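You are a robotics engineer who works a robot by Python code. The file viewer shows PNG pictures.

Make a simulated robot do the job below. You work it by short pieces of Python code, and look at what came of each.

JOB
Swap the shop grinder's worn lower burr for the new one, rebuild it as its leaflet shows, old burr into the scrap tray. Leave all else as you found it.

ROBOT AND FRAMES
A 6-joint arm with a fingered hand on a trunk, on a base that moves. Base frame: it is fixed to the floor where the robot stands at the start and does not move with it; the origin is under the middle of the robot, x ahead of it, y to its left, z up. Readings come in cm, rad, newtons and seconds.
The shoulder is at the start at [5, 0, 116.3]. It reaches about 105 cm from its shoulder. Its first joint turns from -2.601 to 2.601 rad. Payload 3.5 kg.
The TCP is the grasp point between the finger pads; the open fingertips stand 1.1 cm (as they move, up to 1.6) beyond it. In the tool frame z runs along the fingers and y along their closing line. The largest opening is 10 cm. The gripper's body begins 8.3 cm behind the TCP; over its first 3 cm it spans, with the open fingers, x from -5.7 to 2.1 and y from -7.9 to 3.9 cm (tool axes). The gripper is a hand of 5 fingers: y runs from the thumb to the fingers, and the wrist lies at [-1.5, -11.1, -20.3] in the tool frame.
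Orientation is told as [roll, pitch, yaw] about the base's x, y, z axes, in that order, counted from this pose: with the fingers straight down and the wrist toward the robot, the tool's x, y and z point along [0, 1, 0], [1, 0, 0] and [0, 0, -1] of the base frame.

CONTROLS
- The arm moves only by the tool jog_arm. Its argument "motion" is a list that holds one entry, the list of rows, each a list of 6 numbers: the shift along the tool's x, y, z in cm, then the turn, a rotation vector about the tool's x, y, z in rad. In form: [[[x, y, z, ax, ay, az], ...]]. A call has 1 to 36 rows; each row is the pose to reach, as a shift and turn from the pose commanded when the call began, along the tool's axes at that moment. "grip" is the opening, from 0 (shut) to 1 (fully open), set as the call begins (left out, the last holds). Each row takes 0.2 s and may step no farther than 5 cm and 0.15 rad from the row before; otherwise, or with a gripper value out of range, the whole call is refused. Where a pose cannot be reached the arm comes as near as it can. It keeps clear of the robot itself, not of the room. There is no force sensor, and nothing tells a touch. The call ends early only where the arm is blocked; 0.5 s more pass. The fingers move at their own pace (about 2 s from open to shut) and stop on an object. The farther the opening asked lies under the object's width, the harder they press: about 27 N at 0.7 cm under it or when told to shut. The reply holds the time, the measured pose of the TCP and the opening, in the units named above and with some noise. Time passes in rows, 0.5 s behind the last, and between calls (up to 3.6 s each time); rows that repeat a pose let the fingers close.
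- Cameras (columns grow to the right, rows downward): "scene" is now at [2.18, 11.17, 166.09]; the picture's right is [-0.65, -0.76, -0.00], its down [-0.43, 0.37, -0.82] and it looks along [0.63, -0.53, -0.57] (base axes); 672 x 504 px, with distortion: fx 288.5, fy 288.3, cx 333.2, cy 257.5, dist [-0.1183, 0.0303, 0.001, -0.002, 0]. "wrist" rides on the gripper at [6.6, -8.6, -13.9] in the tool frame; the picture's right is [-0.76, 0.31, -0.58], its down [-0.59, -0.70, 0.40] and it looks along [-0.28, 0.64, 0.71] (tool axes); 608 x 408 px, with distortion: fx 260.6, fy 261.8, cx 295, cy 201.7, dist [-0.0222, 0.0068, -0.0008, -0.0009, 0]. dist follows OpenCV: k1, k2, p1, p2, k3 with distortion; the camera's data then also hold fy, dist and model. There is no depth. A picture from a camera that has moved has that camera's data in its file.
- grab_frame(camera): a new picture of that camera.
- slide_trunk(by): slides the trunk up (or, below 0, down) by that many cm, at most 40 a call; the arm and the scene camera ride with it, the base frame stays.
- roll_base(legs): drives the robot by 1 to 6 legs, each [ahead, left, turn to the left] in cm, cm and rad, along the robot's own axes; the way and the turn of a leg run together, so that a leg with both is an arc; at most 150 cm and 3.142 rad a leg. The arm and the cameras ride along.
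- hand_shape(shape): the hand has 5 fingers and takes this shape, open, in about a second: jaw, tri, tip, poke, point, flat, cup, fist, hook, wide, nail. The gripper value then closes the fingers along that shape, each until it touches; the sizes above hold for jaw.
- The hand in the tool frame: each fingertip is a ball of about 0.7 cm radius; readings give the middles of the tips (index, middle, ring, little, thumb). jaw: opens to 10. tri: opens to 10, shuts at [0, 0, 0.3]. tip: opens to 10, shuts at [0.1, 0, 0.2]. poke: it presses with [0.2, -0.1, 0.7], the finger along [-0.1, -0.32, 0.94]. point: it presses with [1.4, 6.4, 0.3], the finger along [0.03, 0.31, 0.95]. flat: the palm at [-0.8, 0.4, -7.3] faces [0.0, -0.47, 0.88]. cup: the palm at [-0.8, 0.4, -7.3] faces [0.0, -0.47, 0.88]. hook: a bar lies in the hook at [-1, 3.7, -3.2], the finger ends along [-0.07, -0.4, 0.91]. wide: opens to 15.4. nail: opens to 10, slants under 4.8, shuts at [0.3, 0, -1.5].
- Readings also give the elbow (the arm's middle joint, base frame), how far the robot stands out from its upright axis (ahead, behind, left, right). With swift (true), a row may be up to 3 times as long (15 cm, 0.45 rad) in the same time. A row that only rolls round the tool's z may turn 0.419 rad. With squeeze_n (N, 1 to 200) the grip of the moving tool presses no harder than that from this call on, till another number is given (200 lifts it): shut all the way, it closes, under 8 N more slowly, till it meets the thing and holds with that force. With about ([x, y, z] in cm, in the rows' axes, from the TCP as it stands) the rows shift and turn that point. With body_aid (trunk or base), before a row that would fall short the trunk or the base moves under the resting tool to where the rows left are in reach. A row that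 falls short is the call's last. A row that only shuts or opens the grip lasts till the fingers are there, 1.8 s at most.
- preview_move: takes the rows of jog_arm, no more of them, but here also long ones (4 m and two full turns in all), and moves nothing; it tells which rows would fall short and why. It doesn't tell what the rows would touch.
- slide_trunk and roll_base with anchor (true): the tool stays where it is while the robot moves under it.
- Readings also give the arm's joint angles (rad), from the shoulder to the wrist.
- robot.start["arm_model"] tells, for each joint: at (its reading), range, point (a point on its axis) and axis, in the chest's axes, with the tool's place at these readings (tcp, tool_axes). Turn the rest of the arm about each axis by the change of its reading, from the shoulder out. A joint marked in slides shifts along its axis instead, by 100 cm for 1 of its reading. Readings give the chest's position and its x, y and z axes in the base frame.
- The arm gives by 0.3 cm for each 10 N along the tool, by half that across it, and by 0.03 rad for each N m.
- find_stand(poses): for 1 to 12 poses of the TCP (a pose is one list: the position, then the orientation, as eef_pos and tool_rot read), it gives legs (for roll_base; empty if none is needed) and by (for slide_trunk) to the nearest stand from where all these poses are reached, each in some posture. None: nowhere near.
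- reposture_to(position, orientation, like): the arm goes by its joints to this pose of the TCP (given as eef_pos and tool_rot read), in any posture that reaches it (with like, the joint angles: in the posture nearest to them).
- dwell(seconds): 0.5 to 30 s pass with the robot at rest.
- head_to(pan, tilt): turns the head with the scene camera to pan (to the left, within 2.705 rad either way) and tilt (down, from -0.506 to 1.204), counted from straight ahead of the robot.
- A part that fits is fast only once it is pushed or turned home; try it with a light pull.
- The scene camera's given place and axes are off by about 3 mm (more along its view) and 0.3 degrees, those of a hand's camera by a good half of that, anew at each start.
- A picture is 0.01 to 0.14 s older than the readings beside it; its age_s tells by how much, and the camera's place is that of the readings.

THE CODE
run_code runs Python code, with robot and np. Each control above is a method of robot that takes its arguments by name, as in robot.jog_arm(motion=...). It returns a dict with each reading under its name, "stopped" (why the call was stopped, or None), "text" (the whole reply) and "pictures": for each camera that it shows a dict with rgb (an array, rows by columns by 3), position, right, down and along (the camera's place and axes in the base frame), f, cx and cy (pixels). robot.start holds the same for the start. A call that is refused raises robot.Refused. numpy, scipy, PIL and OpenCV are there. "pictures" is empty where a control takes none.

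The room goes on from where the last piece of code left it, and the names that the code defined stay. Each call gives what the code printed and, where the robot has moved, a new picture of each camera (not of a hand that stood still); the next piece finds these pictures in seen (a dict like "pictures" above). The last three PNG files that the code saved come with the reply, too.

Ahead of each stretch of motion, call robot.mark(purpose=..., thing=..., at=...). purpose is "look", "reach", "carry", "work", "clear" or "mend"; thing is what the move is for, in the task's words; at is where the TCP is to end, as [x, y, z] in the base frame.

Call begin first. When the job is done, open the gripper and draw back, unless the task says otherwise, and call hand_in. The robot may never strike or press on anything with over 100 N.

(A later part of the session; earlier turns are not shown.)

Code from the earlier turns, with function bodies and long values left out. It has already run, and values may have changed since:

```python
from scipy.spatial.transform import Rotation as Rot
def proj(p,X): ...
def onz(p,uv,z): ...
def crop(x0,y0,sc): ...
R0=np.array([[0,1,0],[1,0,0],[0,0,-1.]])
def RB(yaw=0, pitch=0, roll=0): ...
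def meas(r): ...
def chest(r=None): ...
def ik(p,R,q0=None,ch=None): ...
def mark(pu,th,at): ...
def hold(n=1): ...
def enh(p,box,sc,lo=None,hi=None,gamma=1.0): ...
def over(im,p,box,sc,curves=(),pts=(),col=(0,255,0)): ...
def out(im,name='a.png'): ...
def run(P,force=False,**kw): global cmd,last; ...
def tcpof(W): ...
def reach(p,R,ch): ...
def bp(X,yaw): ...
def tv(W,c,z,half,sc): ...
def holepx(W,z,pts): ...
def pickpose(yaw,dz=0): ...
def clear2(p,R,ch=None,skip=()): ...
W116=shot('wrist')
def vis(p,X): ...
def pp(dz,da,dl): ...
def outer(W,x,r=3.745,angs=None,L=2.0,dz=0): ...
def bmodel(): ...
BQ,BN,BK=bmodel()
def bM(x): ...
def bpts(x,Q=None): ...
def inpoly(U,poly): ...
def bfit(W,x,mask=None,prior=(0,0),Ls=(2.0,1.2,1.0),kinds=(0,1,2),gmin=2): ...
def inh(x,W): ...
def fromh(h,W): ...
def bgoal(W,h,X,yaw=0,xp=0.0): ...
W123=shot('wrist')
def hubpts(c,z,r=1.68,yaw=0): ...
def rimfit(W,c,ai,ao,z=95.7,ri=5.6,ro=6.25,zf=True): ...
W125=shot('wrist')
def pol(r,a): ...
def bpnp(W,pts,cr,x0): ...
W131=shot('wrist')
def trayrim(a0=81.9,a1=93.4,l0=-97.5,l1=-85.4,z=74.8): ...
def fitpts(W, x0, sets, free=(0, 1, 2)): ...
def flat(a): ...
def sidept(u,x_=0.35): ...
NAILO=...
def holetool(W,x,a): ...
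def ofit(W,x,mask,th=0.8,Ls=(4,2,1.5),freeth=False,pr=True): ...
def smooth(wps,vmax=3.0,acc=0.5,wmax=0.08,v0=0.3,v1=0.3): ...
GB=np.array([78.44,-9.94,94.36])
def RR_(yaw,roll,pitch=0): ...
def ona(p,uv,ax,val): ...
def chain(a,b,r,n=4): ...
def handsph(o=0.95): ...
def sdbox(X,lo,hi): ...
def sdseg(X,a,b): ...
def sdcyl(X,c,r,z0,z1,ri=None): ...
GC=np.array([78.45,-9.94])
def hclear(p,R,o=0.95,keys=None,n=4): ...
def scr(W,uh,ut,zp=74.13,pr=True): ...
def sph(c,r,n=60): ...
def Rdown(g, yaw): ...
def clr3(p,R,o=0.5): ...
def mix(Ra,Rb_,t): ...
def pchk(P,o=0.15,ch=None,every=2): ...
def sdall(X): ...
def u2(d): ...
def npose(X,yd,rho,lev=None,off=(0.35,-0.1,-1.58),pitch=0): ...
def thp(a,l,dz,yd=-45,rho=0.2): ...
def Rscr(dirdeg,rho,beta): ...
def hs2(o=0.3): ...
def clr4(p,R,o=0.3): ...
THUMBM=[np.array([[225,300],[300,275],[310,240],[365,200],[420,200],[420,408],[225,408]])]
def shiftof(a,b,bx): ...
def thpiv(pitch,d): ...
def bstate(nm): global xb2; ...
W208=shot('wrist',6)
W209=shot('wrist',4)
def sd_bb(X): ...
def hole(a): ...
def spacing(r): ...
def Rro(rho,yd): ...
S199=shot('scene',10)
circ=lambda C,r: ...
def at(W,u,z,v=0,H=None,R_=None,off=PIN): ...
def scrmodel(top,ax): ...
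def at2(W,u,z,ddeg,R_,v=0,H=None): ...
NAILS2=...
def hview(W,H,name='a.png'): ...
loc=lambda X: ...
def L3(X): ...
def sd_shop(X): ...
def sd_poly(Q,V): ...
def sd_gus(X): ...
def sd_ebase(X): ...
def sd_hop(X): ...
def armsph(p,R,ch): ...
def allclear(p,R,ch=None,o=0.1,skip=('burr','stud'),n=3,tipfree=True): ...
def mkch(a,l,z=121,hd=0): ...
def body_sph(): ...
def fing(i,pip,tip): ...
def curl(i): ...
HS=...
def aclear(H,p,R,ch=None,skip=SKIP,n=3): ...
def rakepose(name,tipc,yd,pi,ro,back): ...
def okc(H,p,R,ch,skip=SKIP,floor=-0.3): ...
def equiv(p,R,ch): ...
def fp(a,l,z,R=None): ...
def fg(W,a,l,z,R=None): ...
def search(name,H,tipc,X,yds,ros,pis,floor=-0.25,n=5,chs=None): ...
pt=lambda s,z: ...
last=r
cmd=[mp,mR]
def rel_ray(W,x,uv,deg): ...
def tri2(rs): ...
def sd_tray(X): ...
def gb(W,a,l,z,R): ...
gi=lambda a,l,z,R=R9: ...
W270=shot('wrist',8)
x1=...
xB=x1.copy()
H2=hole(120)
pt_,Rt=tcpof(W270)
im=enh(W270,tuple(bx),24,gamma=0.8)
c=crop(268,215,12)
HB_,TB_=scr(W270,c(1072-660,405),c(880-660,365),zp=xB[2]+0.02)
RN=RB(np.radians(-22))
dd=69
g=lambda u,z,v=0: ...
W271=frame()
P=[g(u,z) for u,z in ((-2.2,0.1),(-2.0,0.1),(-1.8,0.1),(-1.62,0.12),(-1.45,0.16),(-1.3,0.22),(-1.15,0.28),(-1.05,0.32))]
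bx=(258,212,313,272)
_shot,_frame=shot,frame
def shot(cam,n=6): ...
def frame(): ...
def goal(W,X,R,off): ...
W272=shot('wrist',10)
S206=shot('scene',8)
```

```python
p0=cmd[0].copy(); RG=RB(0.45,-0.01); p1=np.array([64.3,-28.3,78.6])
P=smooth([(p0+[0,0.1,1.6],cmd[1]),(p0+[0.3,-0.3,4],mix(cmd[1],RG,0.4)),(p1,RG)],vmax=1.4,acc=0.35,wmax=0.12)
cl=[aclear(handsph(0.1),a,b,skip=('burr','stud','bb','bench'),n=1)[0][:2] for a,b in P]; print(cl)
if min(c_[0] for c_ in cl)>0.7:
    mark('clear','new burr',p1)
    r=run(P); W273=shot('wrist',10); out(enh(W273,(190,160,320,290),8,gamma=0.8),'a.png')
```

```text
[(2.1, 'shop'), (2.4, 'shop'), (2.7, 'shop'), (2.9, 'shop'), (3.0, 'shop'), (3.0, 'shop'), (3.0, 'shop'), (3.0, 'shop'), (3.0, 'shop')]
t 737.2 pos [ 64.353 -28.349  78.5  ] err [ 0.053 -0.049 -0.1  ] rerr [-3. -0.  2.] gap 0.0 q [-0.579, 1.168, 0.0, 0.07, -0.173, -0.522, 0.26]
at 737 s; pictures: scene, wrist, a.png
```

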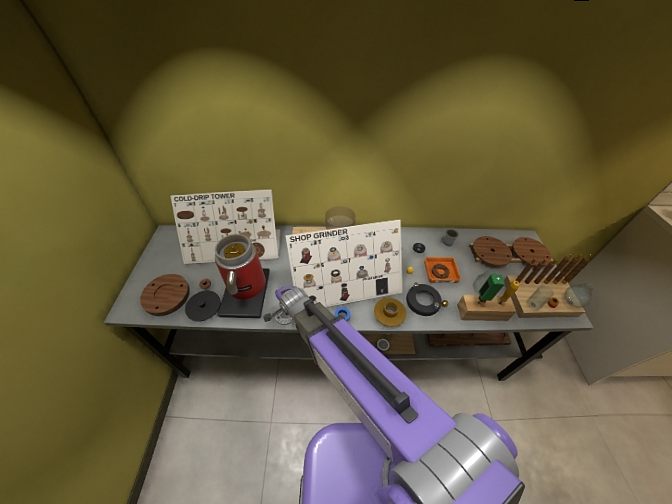

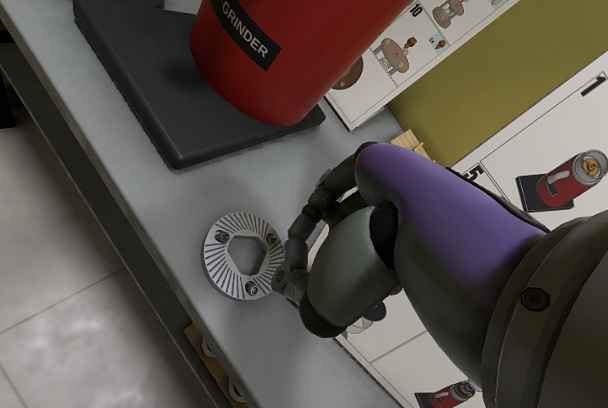

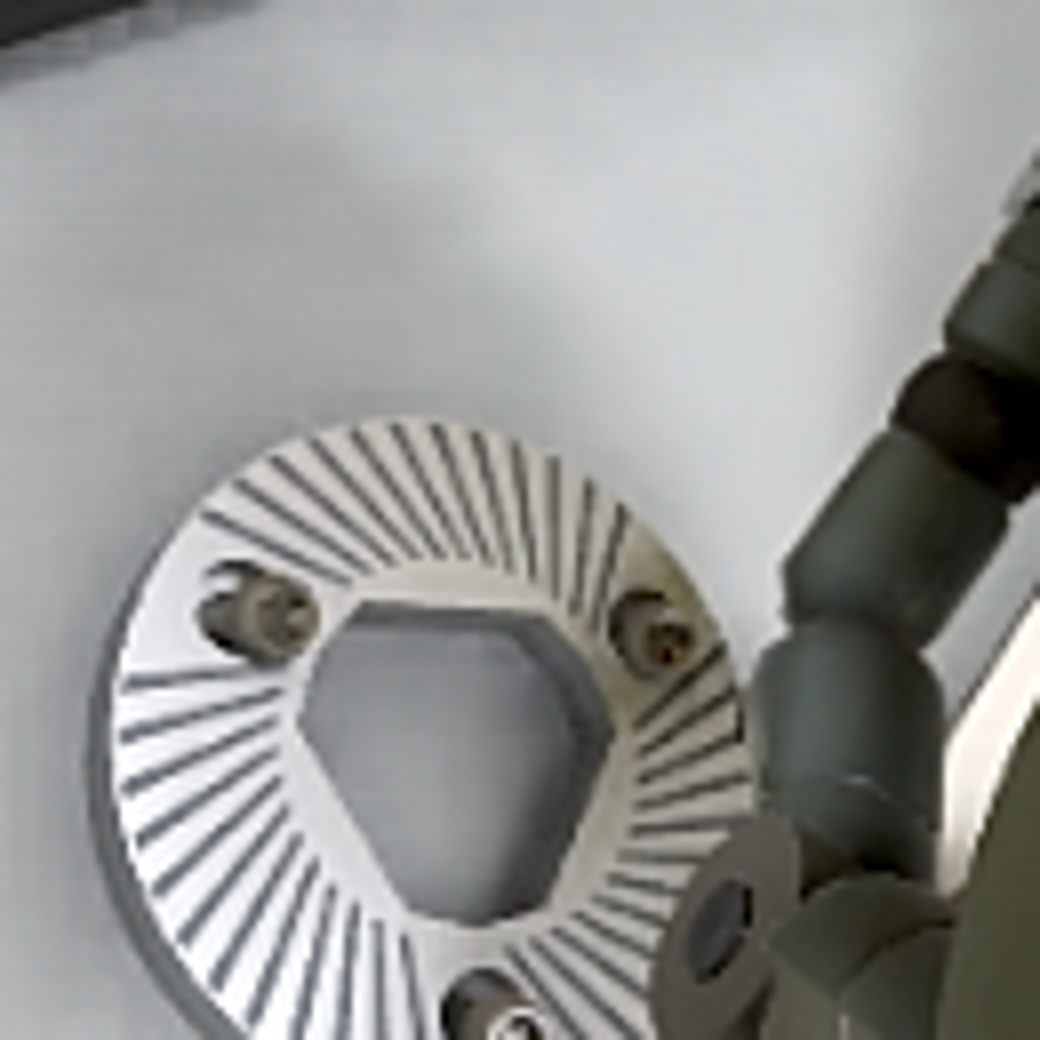

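```python
c=crop(190,160,8); h=[onz(W273,u,72.65) for u in (c(245,607),c(650,628),(251.0,286.5))]; C0=np.mean(h,0); print(C0,[np.degrees(np.arctan2(*(x-C0)[1::-1])).round() for x in h])
yw=np.radians(np.mean([np.degrees(np.arctan2(*(x-C0)[1::-1]))-a for x,a in zip(h,(120,0,-120))]))
x1=bfit(W273,np.r_[C0,0,0,yw],mask=[NAILS2],prior=(30,1),Ls=(3,2,1.2,1.0)); xB=x1.copy(); xB[3:5]=0
x272=bfit(W272,x1,mask=[NAILS2],prior=(30,3),Ls=(4,3,2,1.2,1.0))
print('C',tri2([rel_ray(W273,x1,c(283,612),120),rel_ray(W272,x272,crop(230,160,8)(372,493),120)]))
ims=[]
for a in (0,120,-120):
    H=hole(a); u=proj(W273,H).round().astype(int); bx=np.array((u[0]-13,u[1]-13,u[0]+15,u[1]+13)); im=enh(W273,tuple(bx),15); print(bx)
    ims.append(over(im,W273,bx,15,curves=[circ(H,0.5)],pts=[H+[0,0,0.62]]))
out(np.hstack(ims),'a.png')
```

```text
[ 65.202 -27.163  72.65 ] [np.float64(119.0), np.float64(-2.0), np.float64(-122.0)]
bfit [ 65.15  -27.153  72.635] tilt [-0.5 -0.1] yaw -2.0 n 109 rms 0.3
bfit [ 65.217 -27.284  72.583] tilt [ 0.1 -0.6] yaw -2.1 n 54 rms 0.33
C (array([-0.004, -0.327,  0.646]), [0.03, 0.03])
[257 225 285 251]
[206 222 234 248]
[237 274 265 300]
at 737 s; pictures: a.png
```

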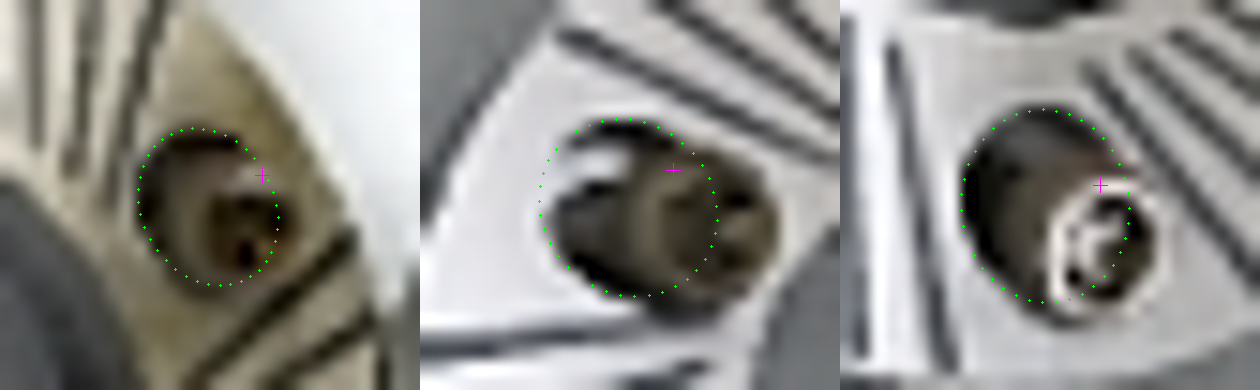

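```python
L=[]
for i in list(range(112,136))+list(range(192,210)):
    W=globals().get('W%d'%i)
    if W is not None:
        pt_,Rt=tcpof(W); L.append((i,pt_.round(2).tolist(),Rot.from_matrix(Rt@R0.T).as_euler('xyz').round(2).tolist()))
for l in L: print(l)
print(GB,GC)
```

```text
(112, [88.49, -92.53, 77.34], [-0.13, -0.04, -0.78])
(113, [88.33, -91.53, 73.92], [-0.13, -0.03, -0.78])
(114, [88.49, -91.65, 79.63], [0.0, 0.01, -0.78])
(115, [88.49, -91.65, 79.63], [0.0, 0.01, -0.78])
(116, [90.67, -31.8, 106.24], [0.0, 0.06, -1.1])
(117, [106.85, -33.21, 85.31], [-0.0, 0.06, -1.1])
(118, [108.07, -31.79, 78.07], [-0.0, 0.06, -1.1])
(119, [108.14, -31.97, 75.89], [-0.0, 0.06, -1.1])
(120, [107.96, -32.0, 75.95], [-0.0, 0.06, -1.1])
(121, [107.89, -32.22, 79.04], [-0.0, 0.06, -1.1])
(122, [78.65, -10.14, 100.19], [-0.0, 0.06, -1.1])
(123, [78.42, -9.78, 97.27], [-0.0, 0.08, -1.09])
(124, [78.32, -9.83, 94.99], [-0.0, 0.08, -1.09])
(125, [78.35, -9.85, 94.55], [-0.0, 0.09, -1.09])
(126, [78.44, -9.79, 94.38], [-0.0, 0.09, -1.09])
(127, [78.25, -9.75, 94.53], [-0.0, 0.09, -1.09])
(128, [78.57, -10.14, 94.75], [-0.0, 0.08, -1.09])
(129, [78.36, -9.65, 94.93], [0.0, 0.16, -1.09])
(130, [78.37, -9.93, 95.0], [0.0, 0.16, -1.08])
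(131, [79.29, -10.77, 102.47], [-0.0, 0.07, -1.05])
(132, [81.45, -50.76, 106.22], [-0.0, 0.0, -0.79])
(133, [88.73, -89.23, 78.8], [0.0, 0.0, -0.79])
(134, [89.57, -89.27, 73.39], [-0.0, 0.0, -0.45])
(135, [89.56, -89.03, 72.5], [-0.0, -0.0, -0.45])
(192, [65.46, -16.75, 74.43], [-0.0, 0.0, -0.72])
(193, [65.45, -16.76, 74.42], [-0.0, 0.0, -0.72])
(194, [64.89, -17.59, 76.51], [-0.0, 0.0, -0.72])
(195, [79.16, -9.32, 98.97], [0.0, -0.19, 0.44])
(196, [79.2, -9.82, 95.89], [-0.0, -0.19, 0.45])
(197, [79.24, -9.57, 96.11], [-0.0, -0.19, 0.46])
(198, [78.91, -9.85, 95.88], [-0.0, -0.18, 0.45])
(199, [79.5, -9.61, 96.02], [-0.0, -0.2, 0.45])
(200, [79.43, -9.76, 95.91], [-0.0, -0.2, 0.46])
(201, [79.43, -9.76, 95.91], [-0.0, -0.2, 0.46])
(202, [79.42, -9.75, 95.92], [-0.0, -0.2, 0.46])
(203, [79.22, -9.66, 95.97], [-0.0, -0.19, 0.46])
(204, [79.58, -9.63, 95.4], [0.0, -0.11, 0.45])
(205, [79.7, -9.31, 94.61], [-0.0, -0.01, 0.45])
(206, [79.44, -9.52, 94.53], [-0.0, -0.01, 0.45])
(207, [79.3, -9.56, 96.82], [-0.0, -0.02, 0.45])
(208, [66.88, -23.72, 74.2], [-0.0, -0.0, 0.45])
(209, [66.55, -23.82, 73.52], [-0.0, -0.0, 0.45])
[78.44 -9.94 94.36] [78.45 -9.94]
at 737 s; pictures: none, as the robot has not moved
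```

```python
out(np.hstack([enh(W123,(200,150,390,330),3.6,gamma=0.8),enh(W207,(200,150,390,330),3.6,gamma=0.8)]),'a.png')
out(np.hstack([enh(W125,(200,150,390,330),3.6,gamma=0.8),enh(W206,(200,150,390,330),3.6,gamma=0.8)]),'b.png')
out(np.hstack([tv(W116,GC,93.7,6.5,50),tv(W131,GC,93.7,6.5,50)]) if False else np.hstack([enh(S199,(290,215,330,255),17),enh(S206,(215,232,255,272),17)]),'c.png')
print([ (k,v['position'].round().tolist()) for k,v in [(f'W{i}',globals().get(f'W{i}')) for i in range(104,112)] if v is not None])
```

```text
[('W104', [66.0, -8.0, 108.0]), ('W105', [66.0, -9.0, 108.0]), ('W106', [66.0, -8.0, 108.0]), ('W107', [67.0, -8.0, 108.0]), ('W108', [69.0, -7.0, 108.0]), ('W109', [69.0, -7.0, 108.0]), ('W110', [68.0, -8.0, 110.0]), ('W111', [68.0, -9.0, 115.0])]
at 737 s; pictures: a.png, b.png, c.png
```

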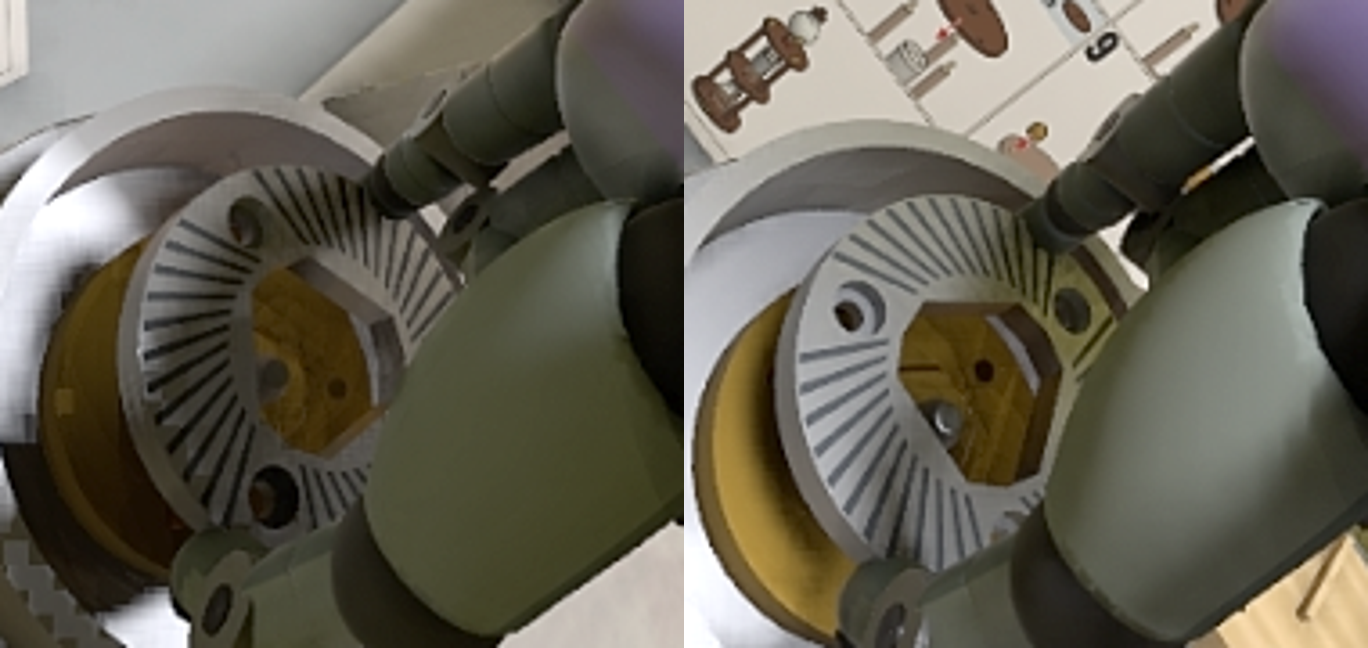

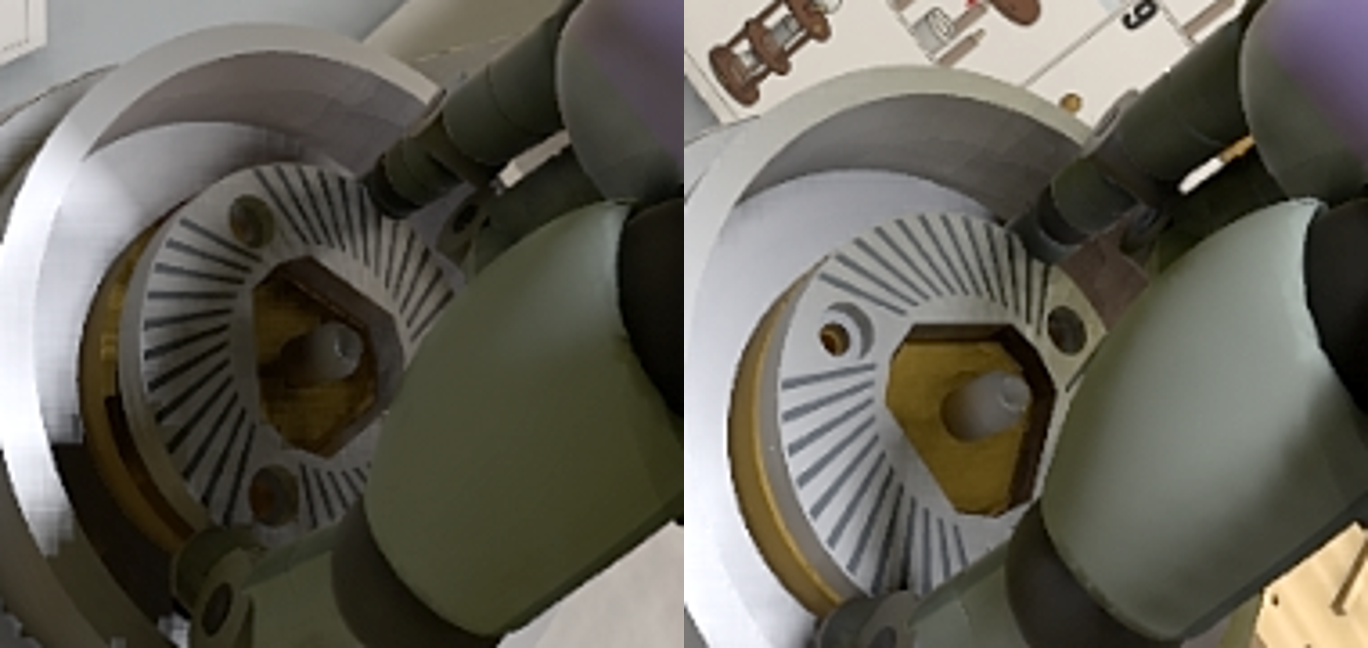

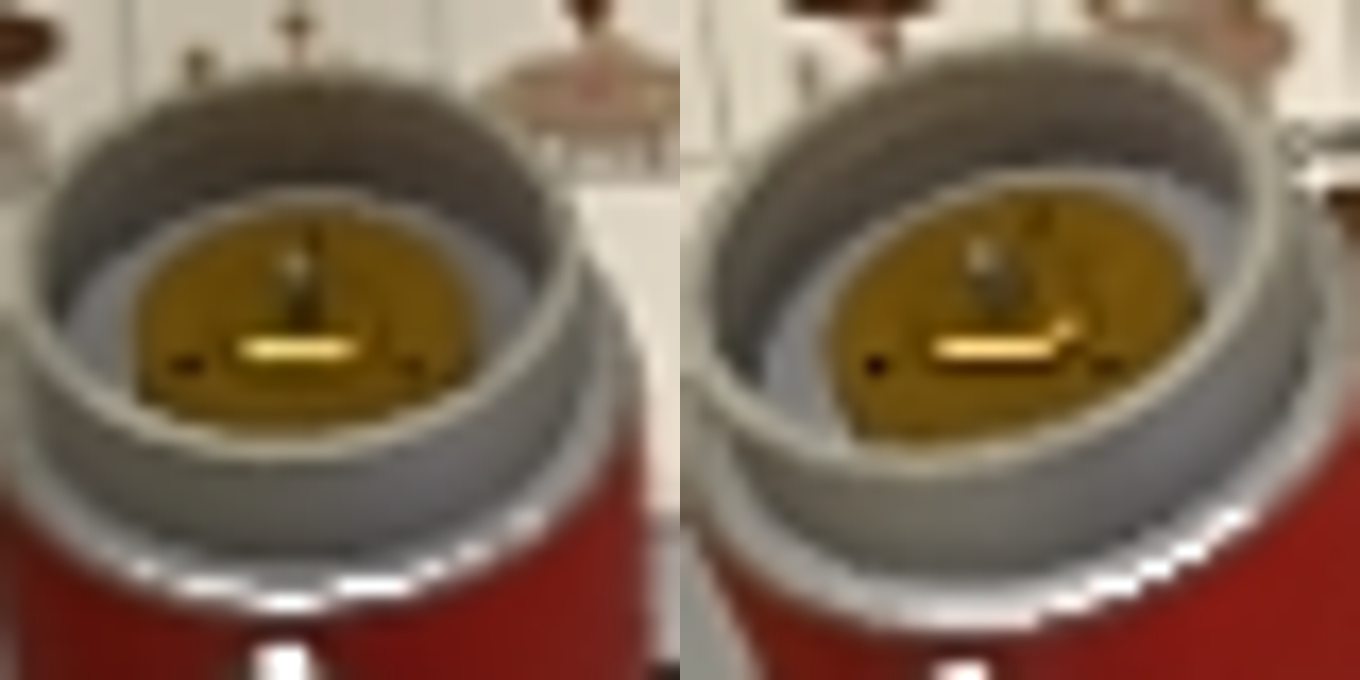

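```python
def inh(W,x):
    pt_,Rt=tcpof(W); n=bM(x)[:,2]; return (Rt.T@(x[:3]-pt_)).round(2),(Rt.T@n).round(3)
import io,contextlib
def qfit(W,x,mask,**kw):
    with contextlib.redirect_stdout(io.StringIO()): return bfit(W,x,mask,**kw)
for i,z,yw in ((123,97.0,0),(124,94.8,0),(125,94.7,0),(126,94.6,0),(127,94.6,0),(128,94.6,0),(129,94.6,0),(130,94.5,0),(206,94.4,0),(207,96.6,0)):
    W=globals()['W%d'%i]; pt_,Rt=tcpof(W); best=None
    x=qfit(W,np.array([78.44,-9.94,z,0,0,0.]),THUMBM,prior=(0,0),Ls=(5,4,3,2,1.2,1.0))
    print(i,pt_.round(2),x[:3].round(2),np.degrees(x[3:]).round(1),*inh(W,x))
x=qfit(W208,np.array([66.3,-23.9,73.9,0,0,0.04]),THUMBM,prior=(0,0),Ls=(5,4,3,2,1.2,1.0)); print(x[:3],np.degrees(x[3:]).round(1),*inh(W208,x))
x=qfit(W209,np.array([66.1,-23.9,72.8,0,0,0.04]),THUMBM,prior=(0,0),Ls=(5,4,3,2,1.2,1.0)); print(x[:3],np.degrees(x[3:]).round(1),*inh(W209,x))
```

```text
123 [78.42 -9.78 97.27] [78.49 -9.31 98.32] [ 0.2 11.4 -6. ] [ 0.28 -0.47 -1.01] [ 0.17   0.014 -0.985]
124 [78.32 -9.83 94.99] [78.37 -9.94 95.08] [ 2.   0.5 -0.1] [-0.01  0.12 -0.1 ] [-0.01  -0.049 -0.999]
125 [78.35 -9.85 94.55] [78.41 -9.93 94.65] [ 2.9 -0.7 -0.1] [ 0.01  0.1  -0.11] [-0.037 -0.047 -0.998]
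126 [78.44 -9.79 94.38] [78.51 -9.94 94.47] [ 2.4 -0.5 -0.3] [-0.    0.15 -0.11] [-0.029 -0.056 -0.998]
127 [78.25 -9.75 94.53] [78.37 -9.94 94.6 ] [ 3.  -0.4 -0.1] [ 0.01  0.22 -0.09] [-0.032 -0.045 -0.998]
128 [ 78.57 -10.14  94.75] [ 78.56 -10.11  94.77] [ 4.4  1.3 -0.1] [ 0.01 -0.03 -0.01] [-0.018 -0.006 -1.   ]
129 [78.36 -9.65 94.93] [78.43 -9.74 94.87] [6.9 4.1 0.1] [0.02 0.12 0.04] [ 0.01  -0.022 -1.   ]
130 [78.37 -9.93 95.  ] [78.4  -9.84 94.43] [-0.2  0.6 -1. ] [0.07 0.03 0.57] [ 0.012 -0.158 -0.987]
206 [79.44 -9.52 94.53] [78.45 -9.89 94.38] [-0.1 -0.1  0.6] [ 0.1  -1.05  0.14] [-0.     0.005 -1.   ]
207 [79.3  -9.56 96.82] [78.84 -9.71 96.6 ] [-0.7 -0.1  5.9] [ 0.07 -0.48  0.21] [ 0.01   0.019 -1.   ]
[ 66.583 -23.787  73.773] [-1.6  0.8  2. ] [ 0.07 -0.3   0.43] [ 0.018  0.028 -0.999]
[ 66.096 -23.876  72.789] [0.4 0.4 2.3] [ 0.15 -0.44  0.72] [-0.01   0.008 -1.   ]
at 737 s; pictures: none, as the robot has not moved
```

```python
for yd in (26,34,40,45,80,90,100):
    R=RB(np.radians(yd),0.02); p=np.r_[xB[:2],73.3]
    print(yd,aclear(HS['nailopen'],p,R,skip=('burr','stud','bb','bench'),n=2),aclear(HS['nailopen'],p+[0,0,4],R,skip=('burr','stud','bb','bench'),n=1),ik(p,R)[1],'| seat',ik(np.r_[GC,95],R)[0].round(2),round(reach(np.r_[GC,95],R,chest())))
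```

```text
26 [(-0.0, 'shop', [-4.0, 2.0, -5.0]), (4.6, 'ebase', [-3.0, 3.0, -4.0])] [(1.7, 'shop', [-4.0, 2.0, -5.0])] [] | seat [-0.68  1.51  0.    0.26 -0.17 -0.9   0.3 ] 74
34 [(0.4, 'shop', [-4.0, 2.0, -5.0]), (4.6, 'ebase', [-2.0, -2.0, -4.0])] [(1.5, 'shop', [-4.0, 2.0, -5.0])] [] | seat [-0.66  1.51  0.    0.26 -0.06 -0.88  0.1 ] 74
40 [(0.8, 'shop', [-4.0, 2.0, -5.0]), (4.5, 'ebase', [-2.0, -2.0, -4.0])] [(1.6, 'shop', [-4.0, 2.0, -5.0])] [] | seat [-0.64  1.51  0.    0.26  0.04 -0.88 -0.06] 74
45 [(1.1, 'shop', [-4.0, 2.0, -5.0]), (4.5, 'ebase', [-2.0, -2.0, -4.0])] [(1.7, 'shop', [-4.0, 2.0, -5.0])] [] | seat [-0.63  1.51  0.    0.26  0.11 -0.89 -0.19] 74
80 [(1.5, 'shop', [-3.0, -2.0, -5.0]), (2.1, 'ebase', [0.0, -6.0, 0.0])] [(3.0, 'shop', [-3.0, -2.0, -5.0])] [] | seat [-0.56  1.51  0.    0.3   0.5  -1.11 -0.96] 78
90 [(1.2, 'ebase', [0.0, -6.0, 0.0]), (1.2, 'shop', [0.0, -6.0, 0.0])] [(3.0, 'shop', [-3.0, -2.0, -5.0])] [] | seat [-0.55  1.51  0.    0.31  0.56 -1.2  -1.14] 79
100 [(0.3, 'ebase', [0.0, -6.0, 0.0]), (0.3, 'shop', [0.0, -6.0, 0.0])] [(2.3, 'shop', [0.0, -6.0, 0.0])] [] | seat [-0.54  1.51  0.    0.33  0.6  -1.3  -1.3 ] 81
at 737 s; pictures: none, as the robot has not moved
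```

```python
mark('reach','new burr',np.r_[xB[:2],73.3])
r=robot.hand_shape(shape='tip'); last=r
RG=RB(np.radians(40),0.02)
pg,Rg=goal(W273,xB[:3],RG,np.array([0.05,-0.15,0.62]))
P=smooth([(pg+[-0.1,0,3.0],mix(cmd[1],Rg,0.85)),(pg+[0,0,1.3],Rg)],vmax=1.4,acc=0.35)
print([aclear(HS['nailopen'],a,b,skip=('burr','stud','bb','bench'),n=1)[0][:2] for a,b in P],pg)
r=run(P,grip=0.92); print(r['fingertips'])
W274=shot('wrist',6); x1=bfit(W274,xB,THUMBM,prior=(30,1),Ls=(3,2,1.2,1.0)); print(inh(W274,x1)); out(enh(W274,(200,150,390,330),5,gamma=0.8),'a.png')
```

```text
[(2.8, 'shop'), (2.4, 'shop'), (1.8, 'shop'), (1.3, 'shop'), (1.0, 'shop'), (0.9, 'shop'), (0.8, 'shop')] [ 65.23  -27.105  73.279]
t 740.1 pos [ 65.253 -27.165  74.38 ] err [ 0.023 -0.06  -0.199] rerr [-3. -3. -1.] gap 9.35 q [-0.539, 1.124, 0.0, 0.106, 0.175, -0.506, -0.271]
[[0.17, 5.22, 0.12], [-0.8, -1.21, -3.23], [-2.35, -1.71, -4.09], [-3.33, -1.63, -4.94], [0.02, -5.37, 0.32]]
bfit [ 65.031 -27.159  72.739] tilt [-0.2  0.2] yaw -1.7 n 85 rms 0.39
(array([-0.03, -0.17,  1.89]), array([-0.001, -0.015, -1.   ]))
at 740 s; pictures: scene, wrist, a.png
```

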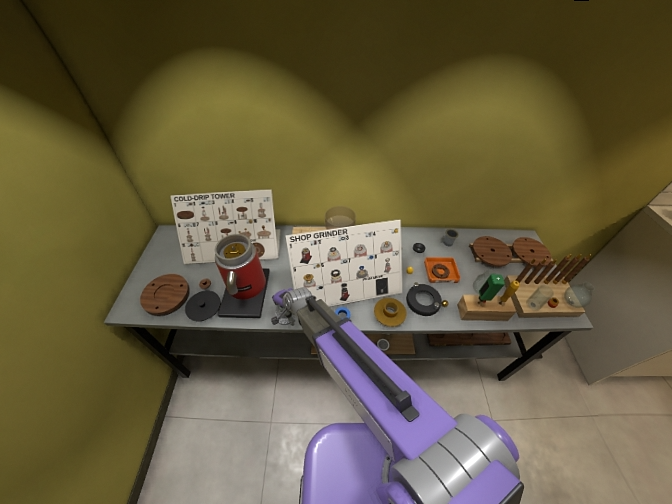

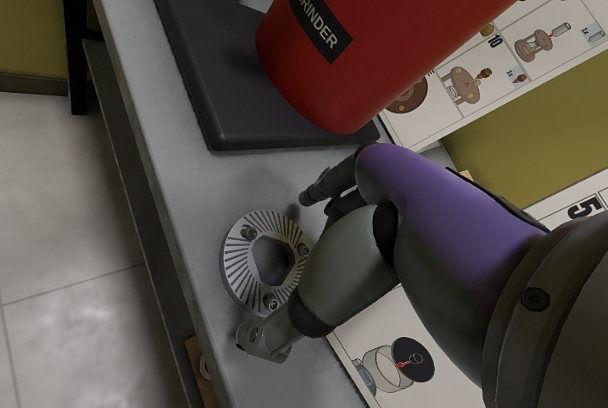

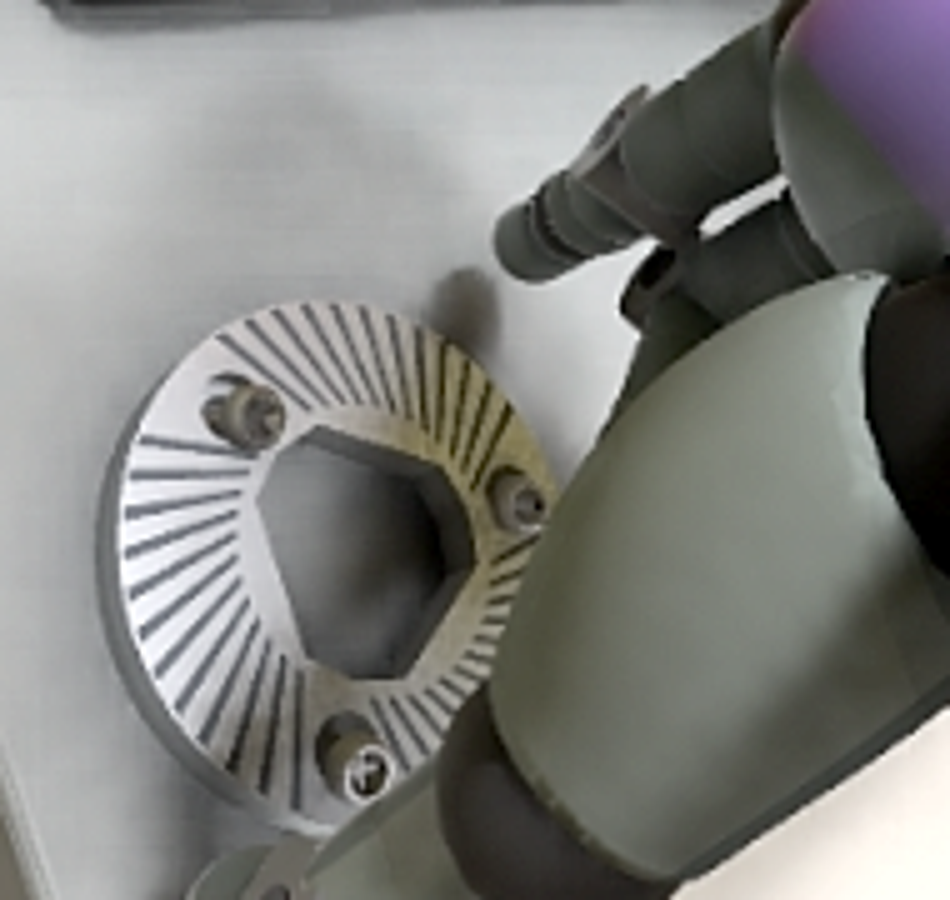

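```python
pg,Rg=goal(W274,x1[:3],RG,np.array([0.06,-0.12,0.5]))
r=run([(pg+[0,0,0.7],Rg),(pg+[0,0,0.2],Rg),(pg,Rg)])
r=run(hold(4),grip=0,squeeze_n=20); print(r['fingertips'])
mark('carry','new burr',np.r_[GC,95])
r=run([(pg+[-0.1*k,0.05*k,z],Rg) for k,z in enumerate((0.4,1.0,1.8,2.5))]); print(r['fingertips'])
W275=shot('wrist',6); x1=bfit(W275,x1+[-0.3,0.15,2.2,0,0,0],THUMBM,prior=(0,0),Ls=(5,3,2,1.2,1.0)); print(inh(W275,x1)); out(enh(W275,(210,150,380,320),5.5,gamma=0.8),'a.png')
```

```text
t 741.4 pos [ 65.295 -27.131  73.23 ] err [0.071 0.094 0.038] rerr [-4. -4. -5.] gap 9.35 q [-0.536, 1.103, 0.0, 0.113, 0.185, -0.485, -0.283]
t 744.7 pos [ 65.322 -27.29   73.17 ] err [ 0.097 -0.065 -0.022] rerr [-4.  6. -1.] gap 6.98 q [-0.532, 1.107, 0.0, 0.113, 0.202, -0.497, -0.3]
[[-0.02, 4.19, 0.26], [-0.79, -1.71, -4.69], [-2.34, -2.0, -5.37], [-3.24, -1.67, -6.14], [0.07, -4.21, 0.41]]
t 745.9 pos [ 65.003 -27.093  75.65 ] err [ 0.078 -0.017 -0.042] rerr [-1.  1. -2.] gap 5.78 q [-0.538, 1.141, 0.0, 0.101, 0.185, -0.525, -0.278]
[[-0.03, 3.68, 0.35], [-0.75, -1.6, -4.9], [-2.29, -1.85, -5.55], [-3.28, -1.72, -6.35], [-0.04, -3.71, 0.26]]
bfit [ 64.927 -27.102  74.243] tilt [-5.3 -9.4] yaw -4.6 n 59 rms 0.44
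(array([ 0.  , -0.03,  1.49]), array([ 0.181, -0.088, -0.979]))
at 746 s; pictures: scene, wrist, a.png
```

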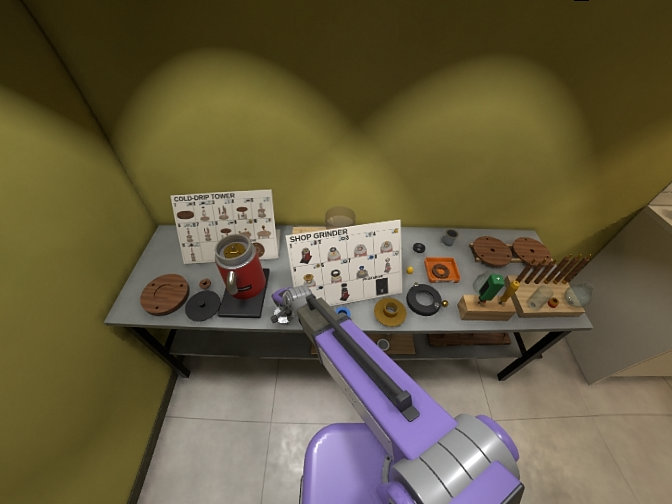

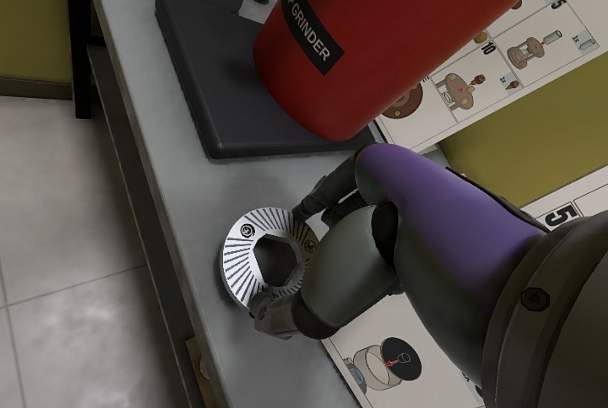

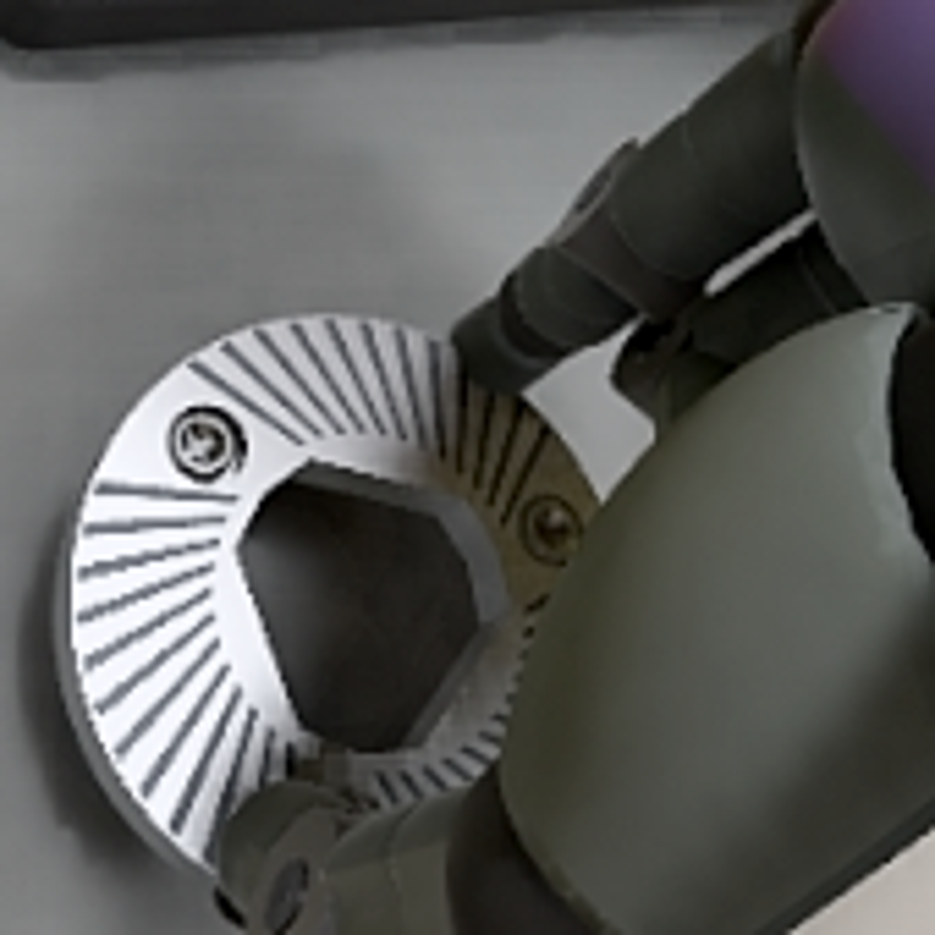

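```python
import inspect
print(cmd[0], meas(last)[0]); print(x1, xB)
```

```text
[ 64.924 -27.075  75.692] [ 65.003 -27.093  75.65 ]
[ 64.927 -27.102  74.243  -0.093  -0.165  -0.08 ] [ 65.15  -27.153  72.635   0.      0.     -0.034]
at 746 s; pictures: none, as the robot has not moved
```

```python
p=cmd[0].copy(); R=cmd[1].copy()
mark('mend','new burr',p+[0,0,-1.6])
P=[(p+[0,0,-d],R) for d in (0.35,0.7,1.0,1.25,1.45,1.6)]
r=run(P); print(r['fingertips'])
W276=shot('wrist',4)
out(enh(W276,(150,130,450,400),3.2))
```

```text
t 747.6 pos [ 64.961 -27.199  74.07 ] err [ 0.037 -0.124 -0.022] rerr [-1.  1. -2.] gap 5.77 q [-0.538, 1.117, 0.0, 0.106, 0.194, -0.503, -0.29]
[[-0.03, 3.68, 0.35], [-0.75, -1.6, -4.9], [-2.29, -1.85, -5.55], [-3.28, -1.72, -6.35], [-0.04, -3.71, 0.26]]
at 748 s; pictures: scene, wrist, a.png
```

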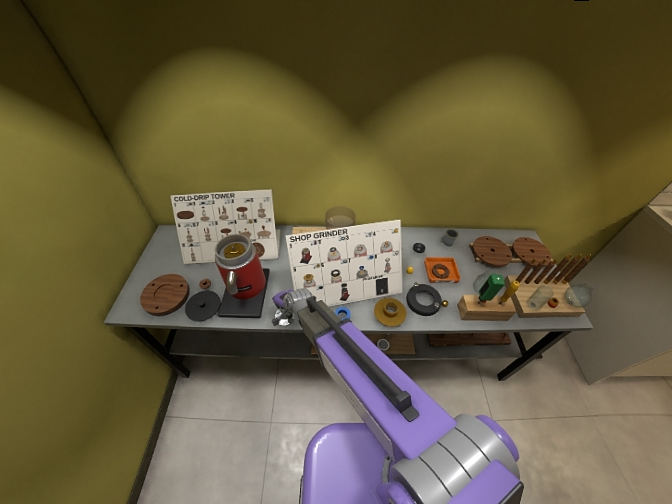

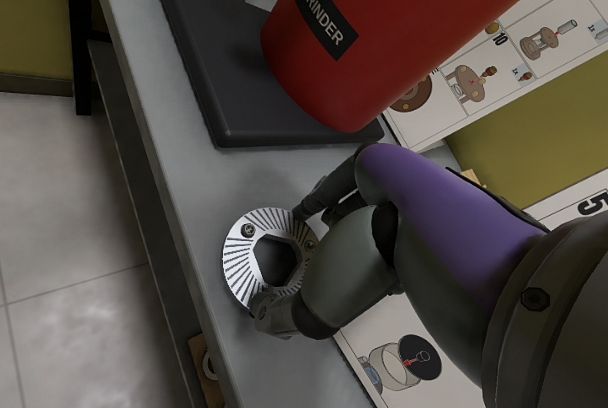

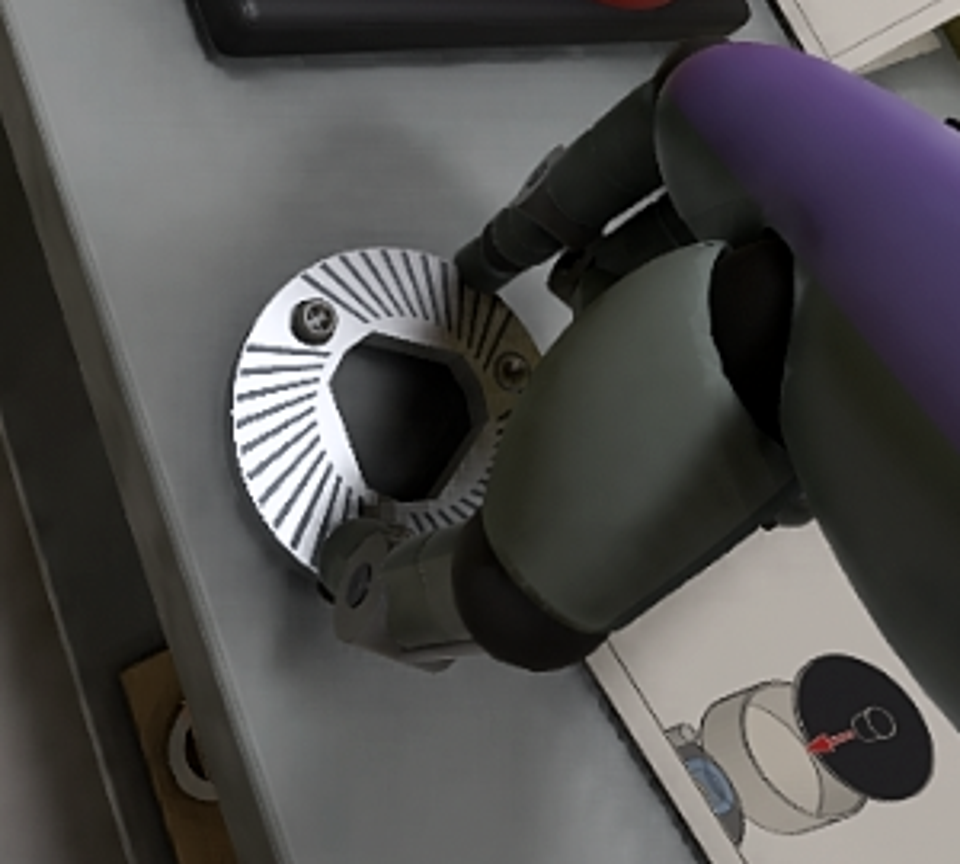

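```python
x2=bfit(W276,x1+np.array([0,-0.1,-1.5,0.05,0.08,0]),[np.array(THUMBM)] if np.ndim(THUMBM)==2 else THUMBM,Ls=(3.0,2.0,1.2,1.0))
print(inh(W276,x2))
box=(200,190,340,340)
im=enh(W276,box,6.5,gamma=0.7)
out(over(im,W276,np.array(box),6.5,curves=[bpts(x2)]),'a.png'); out(im,'b.png')
out(enh(W275,box,6.5,gamma=0.7),'c.png')
print(BQ.shape, np.unique(np.round(np.linalg.norm(BQ[BK==0][:,:2],axis=1),2)))
```

```text
bfit [ 64.94  -27.209  72.806] tilt [ -1.2 -10.3] yaw -1.6 n 75 rms 0.4
(array([-0.01, -0.14,  1.5 ]), array([ 0.135, -0.144, -0.98 ]))
(132, 3) [3.74 3.75]
at 748 s; pictures: a.png, b.png, c.png
```

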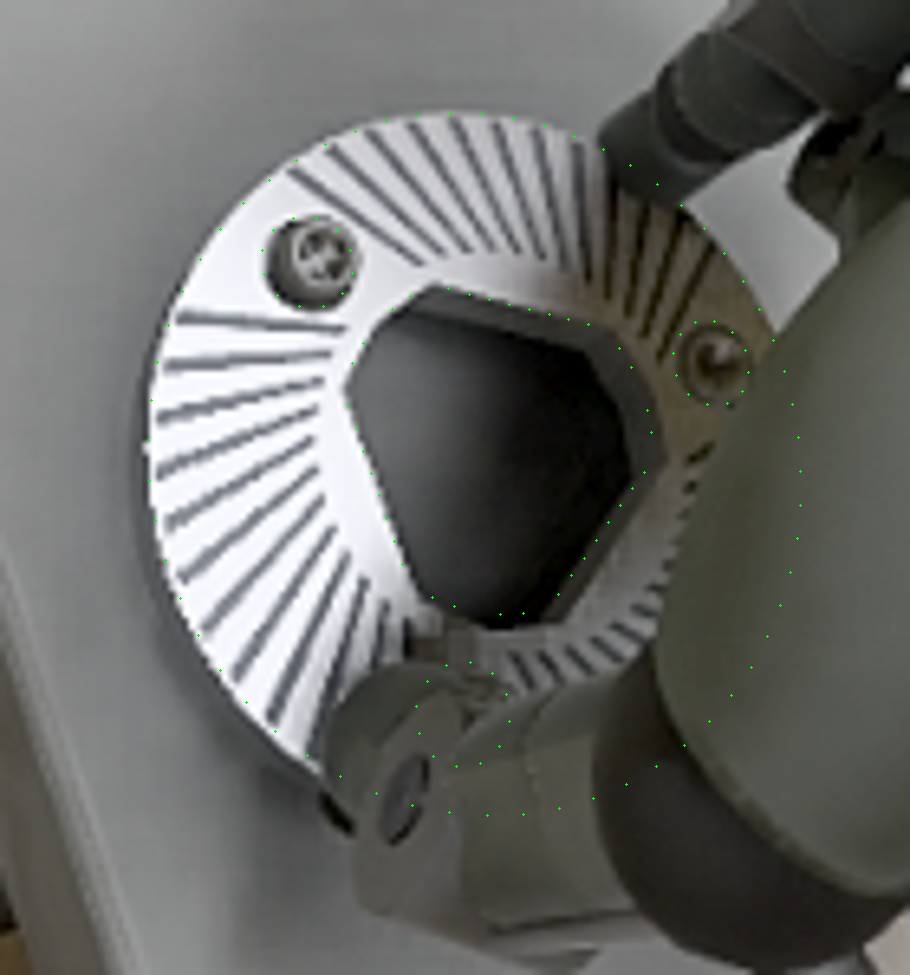

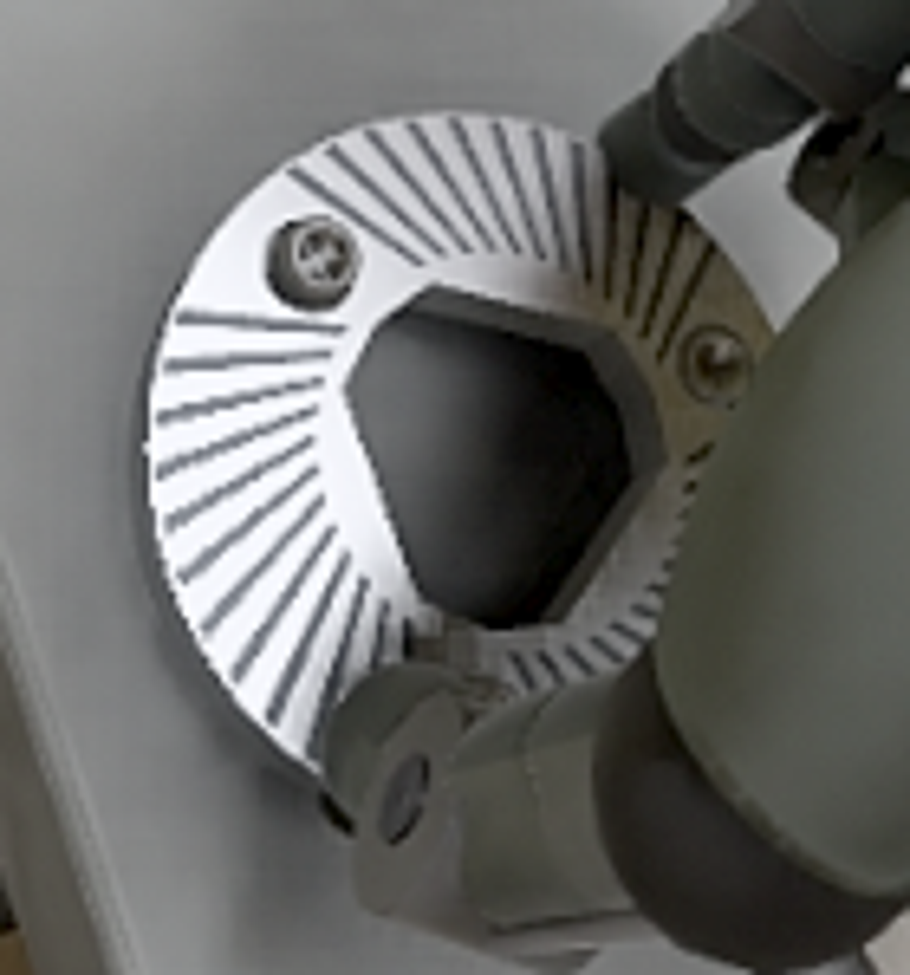

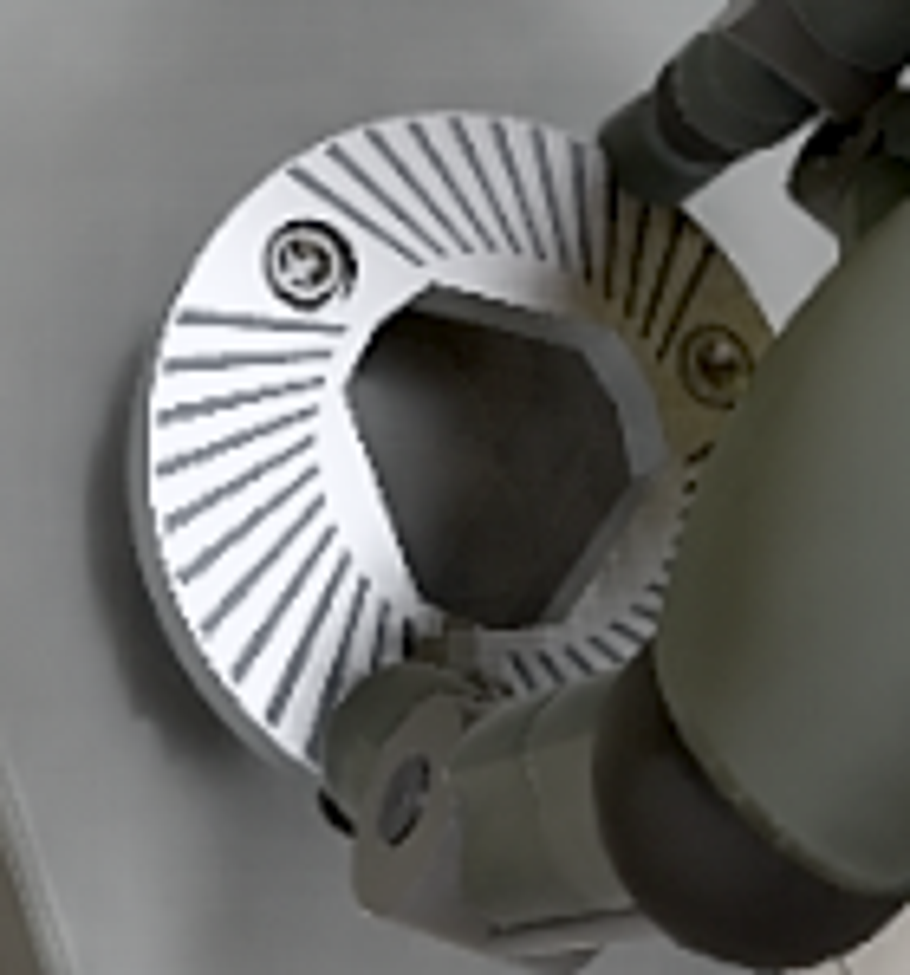

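```python
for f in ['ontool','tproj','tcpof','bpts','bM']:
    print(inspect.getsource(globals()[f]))
W=W276
pt,Rt=tcpof(W)
tips=np.array(last['fingertips'])
box=(225,195,325,335); sc=7
im=enh(W,box,sc,gamma=0.55)
th=np.linspace(0,2*np.pi,40)
def ballc(W,c,r=0.7):
    pt,Rt=tcpof(W); C=pt+Rt@np.array(c); cam=pt+Rt@np.array([6.6,-8.6,-13.9]); d=C-cam; d/=np.linalg.norm(d); u=np.cross(d,[0,0,1]); u/=np.linalg.norm(u); v=np.cross(d,u)
    return C+r*(np.outer(np.cos(th),u)+np.outer(np.sin(th),v))
im2=over(im,W,np.array(box),sc,curves=[ballc(W,tips[0]),ballc(W,tips[4])],col=(255,0,0))
out(np.hstack([im2,enh(W274 if 'W274' in globals() else W275,box,sc,gamma=0.55)]),'a.png')
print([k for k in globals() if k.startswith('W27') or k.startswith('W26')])
```

```text
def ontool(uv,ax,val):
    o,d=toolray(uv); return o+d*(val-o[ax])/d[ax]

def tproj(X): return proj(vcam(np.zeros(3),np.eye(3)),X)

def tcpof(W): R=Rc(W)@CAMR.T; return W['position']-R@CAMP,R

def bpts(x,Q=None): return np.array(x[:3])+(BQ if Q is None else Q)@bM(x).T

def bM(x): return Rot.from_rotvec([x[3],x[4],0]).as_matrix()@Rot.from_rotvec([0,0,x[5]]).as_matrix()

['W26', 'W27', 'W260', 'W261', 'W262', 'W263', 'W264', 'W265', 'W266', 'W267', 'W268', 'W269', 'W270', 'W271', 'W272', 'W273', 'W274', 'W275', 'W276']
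at 748 s; pictures: a.png
```

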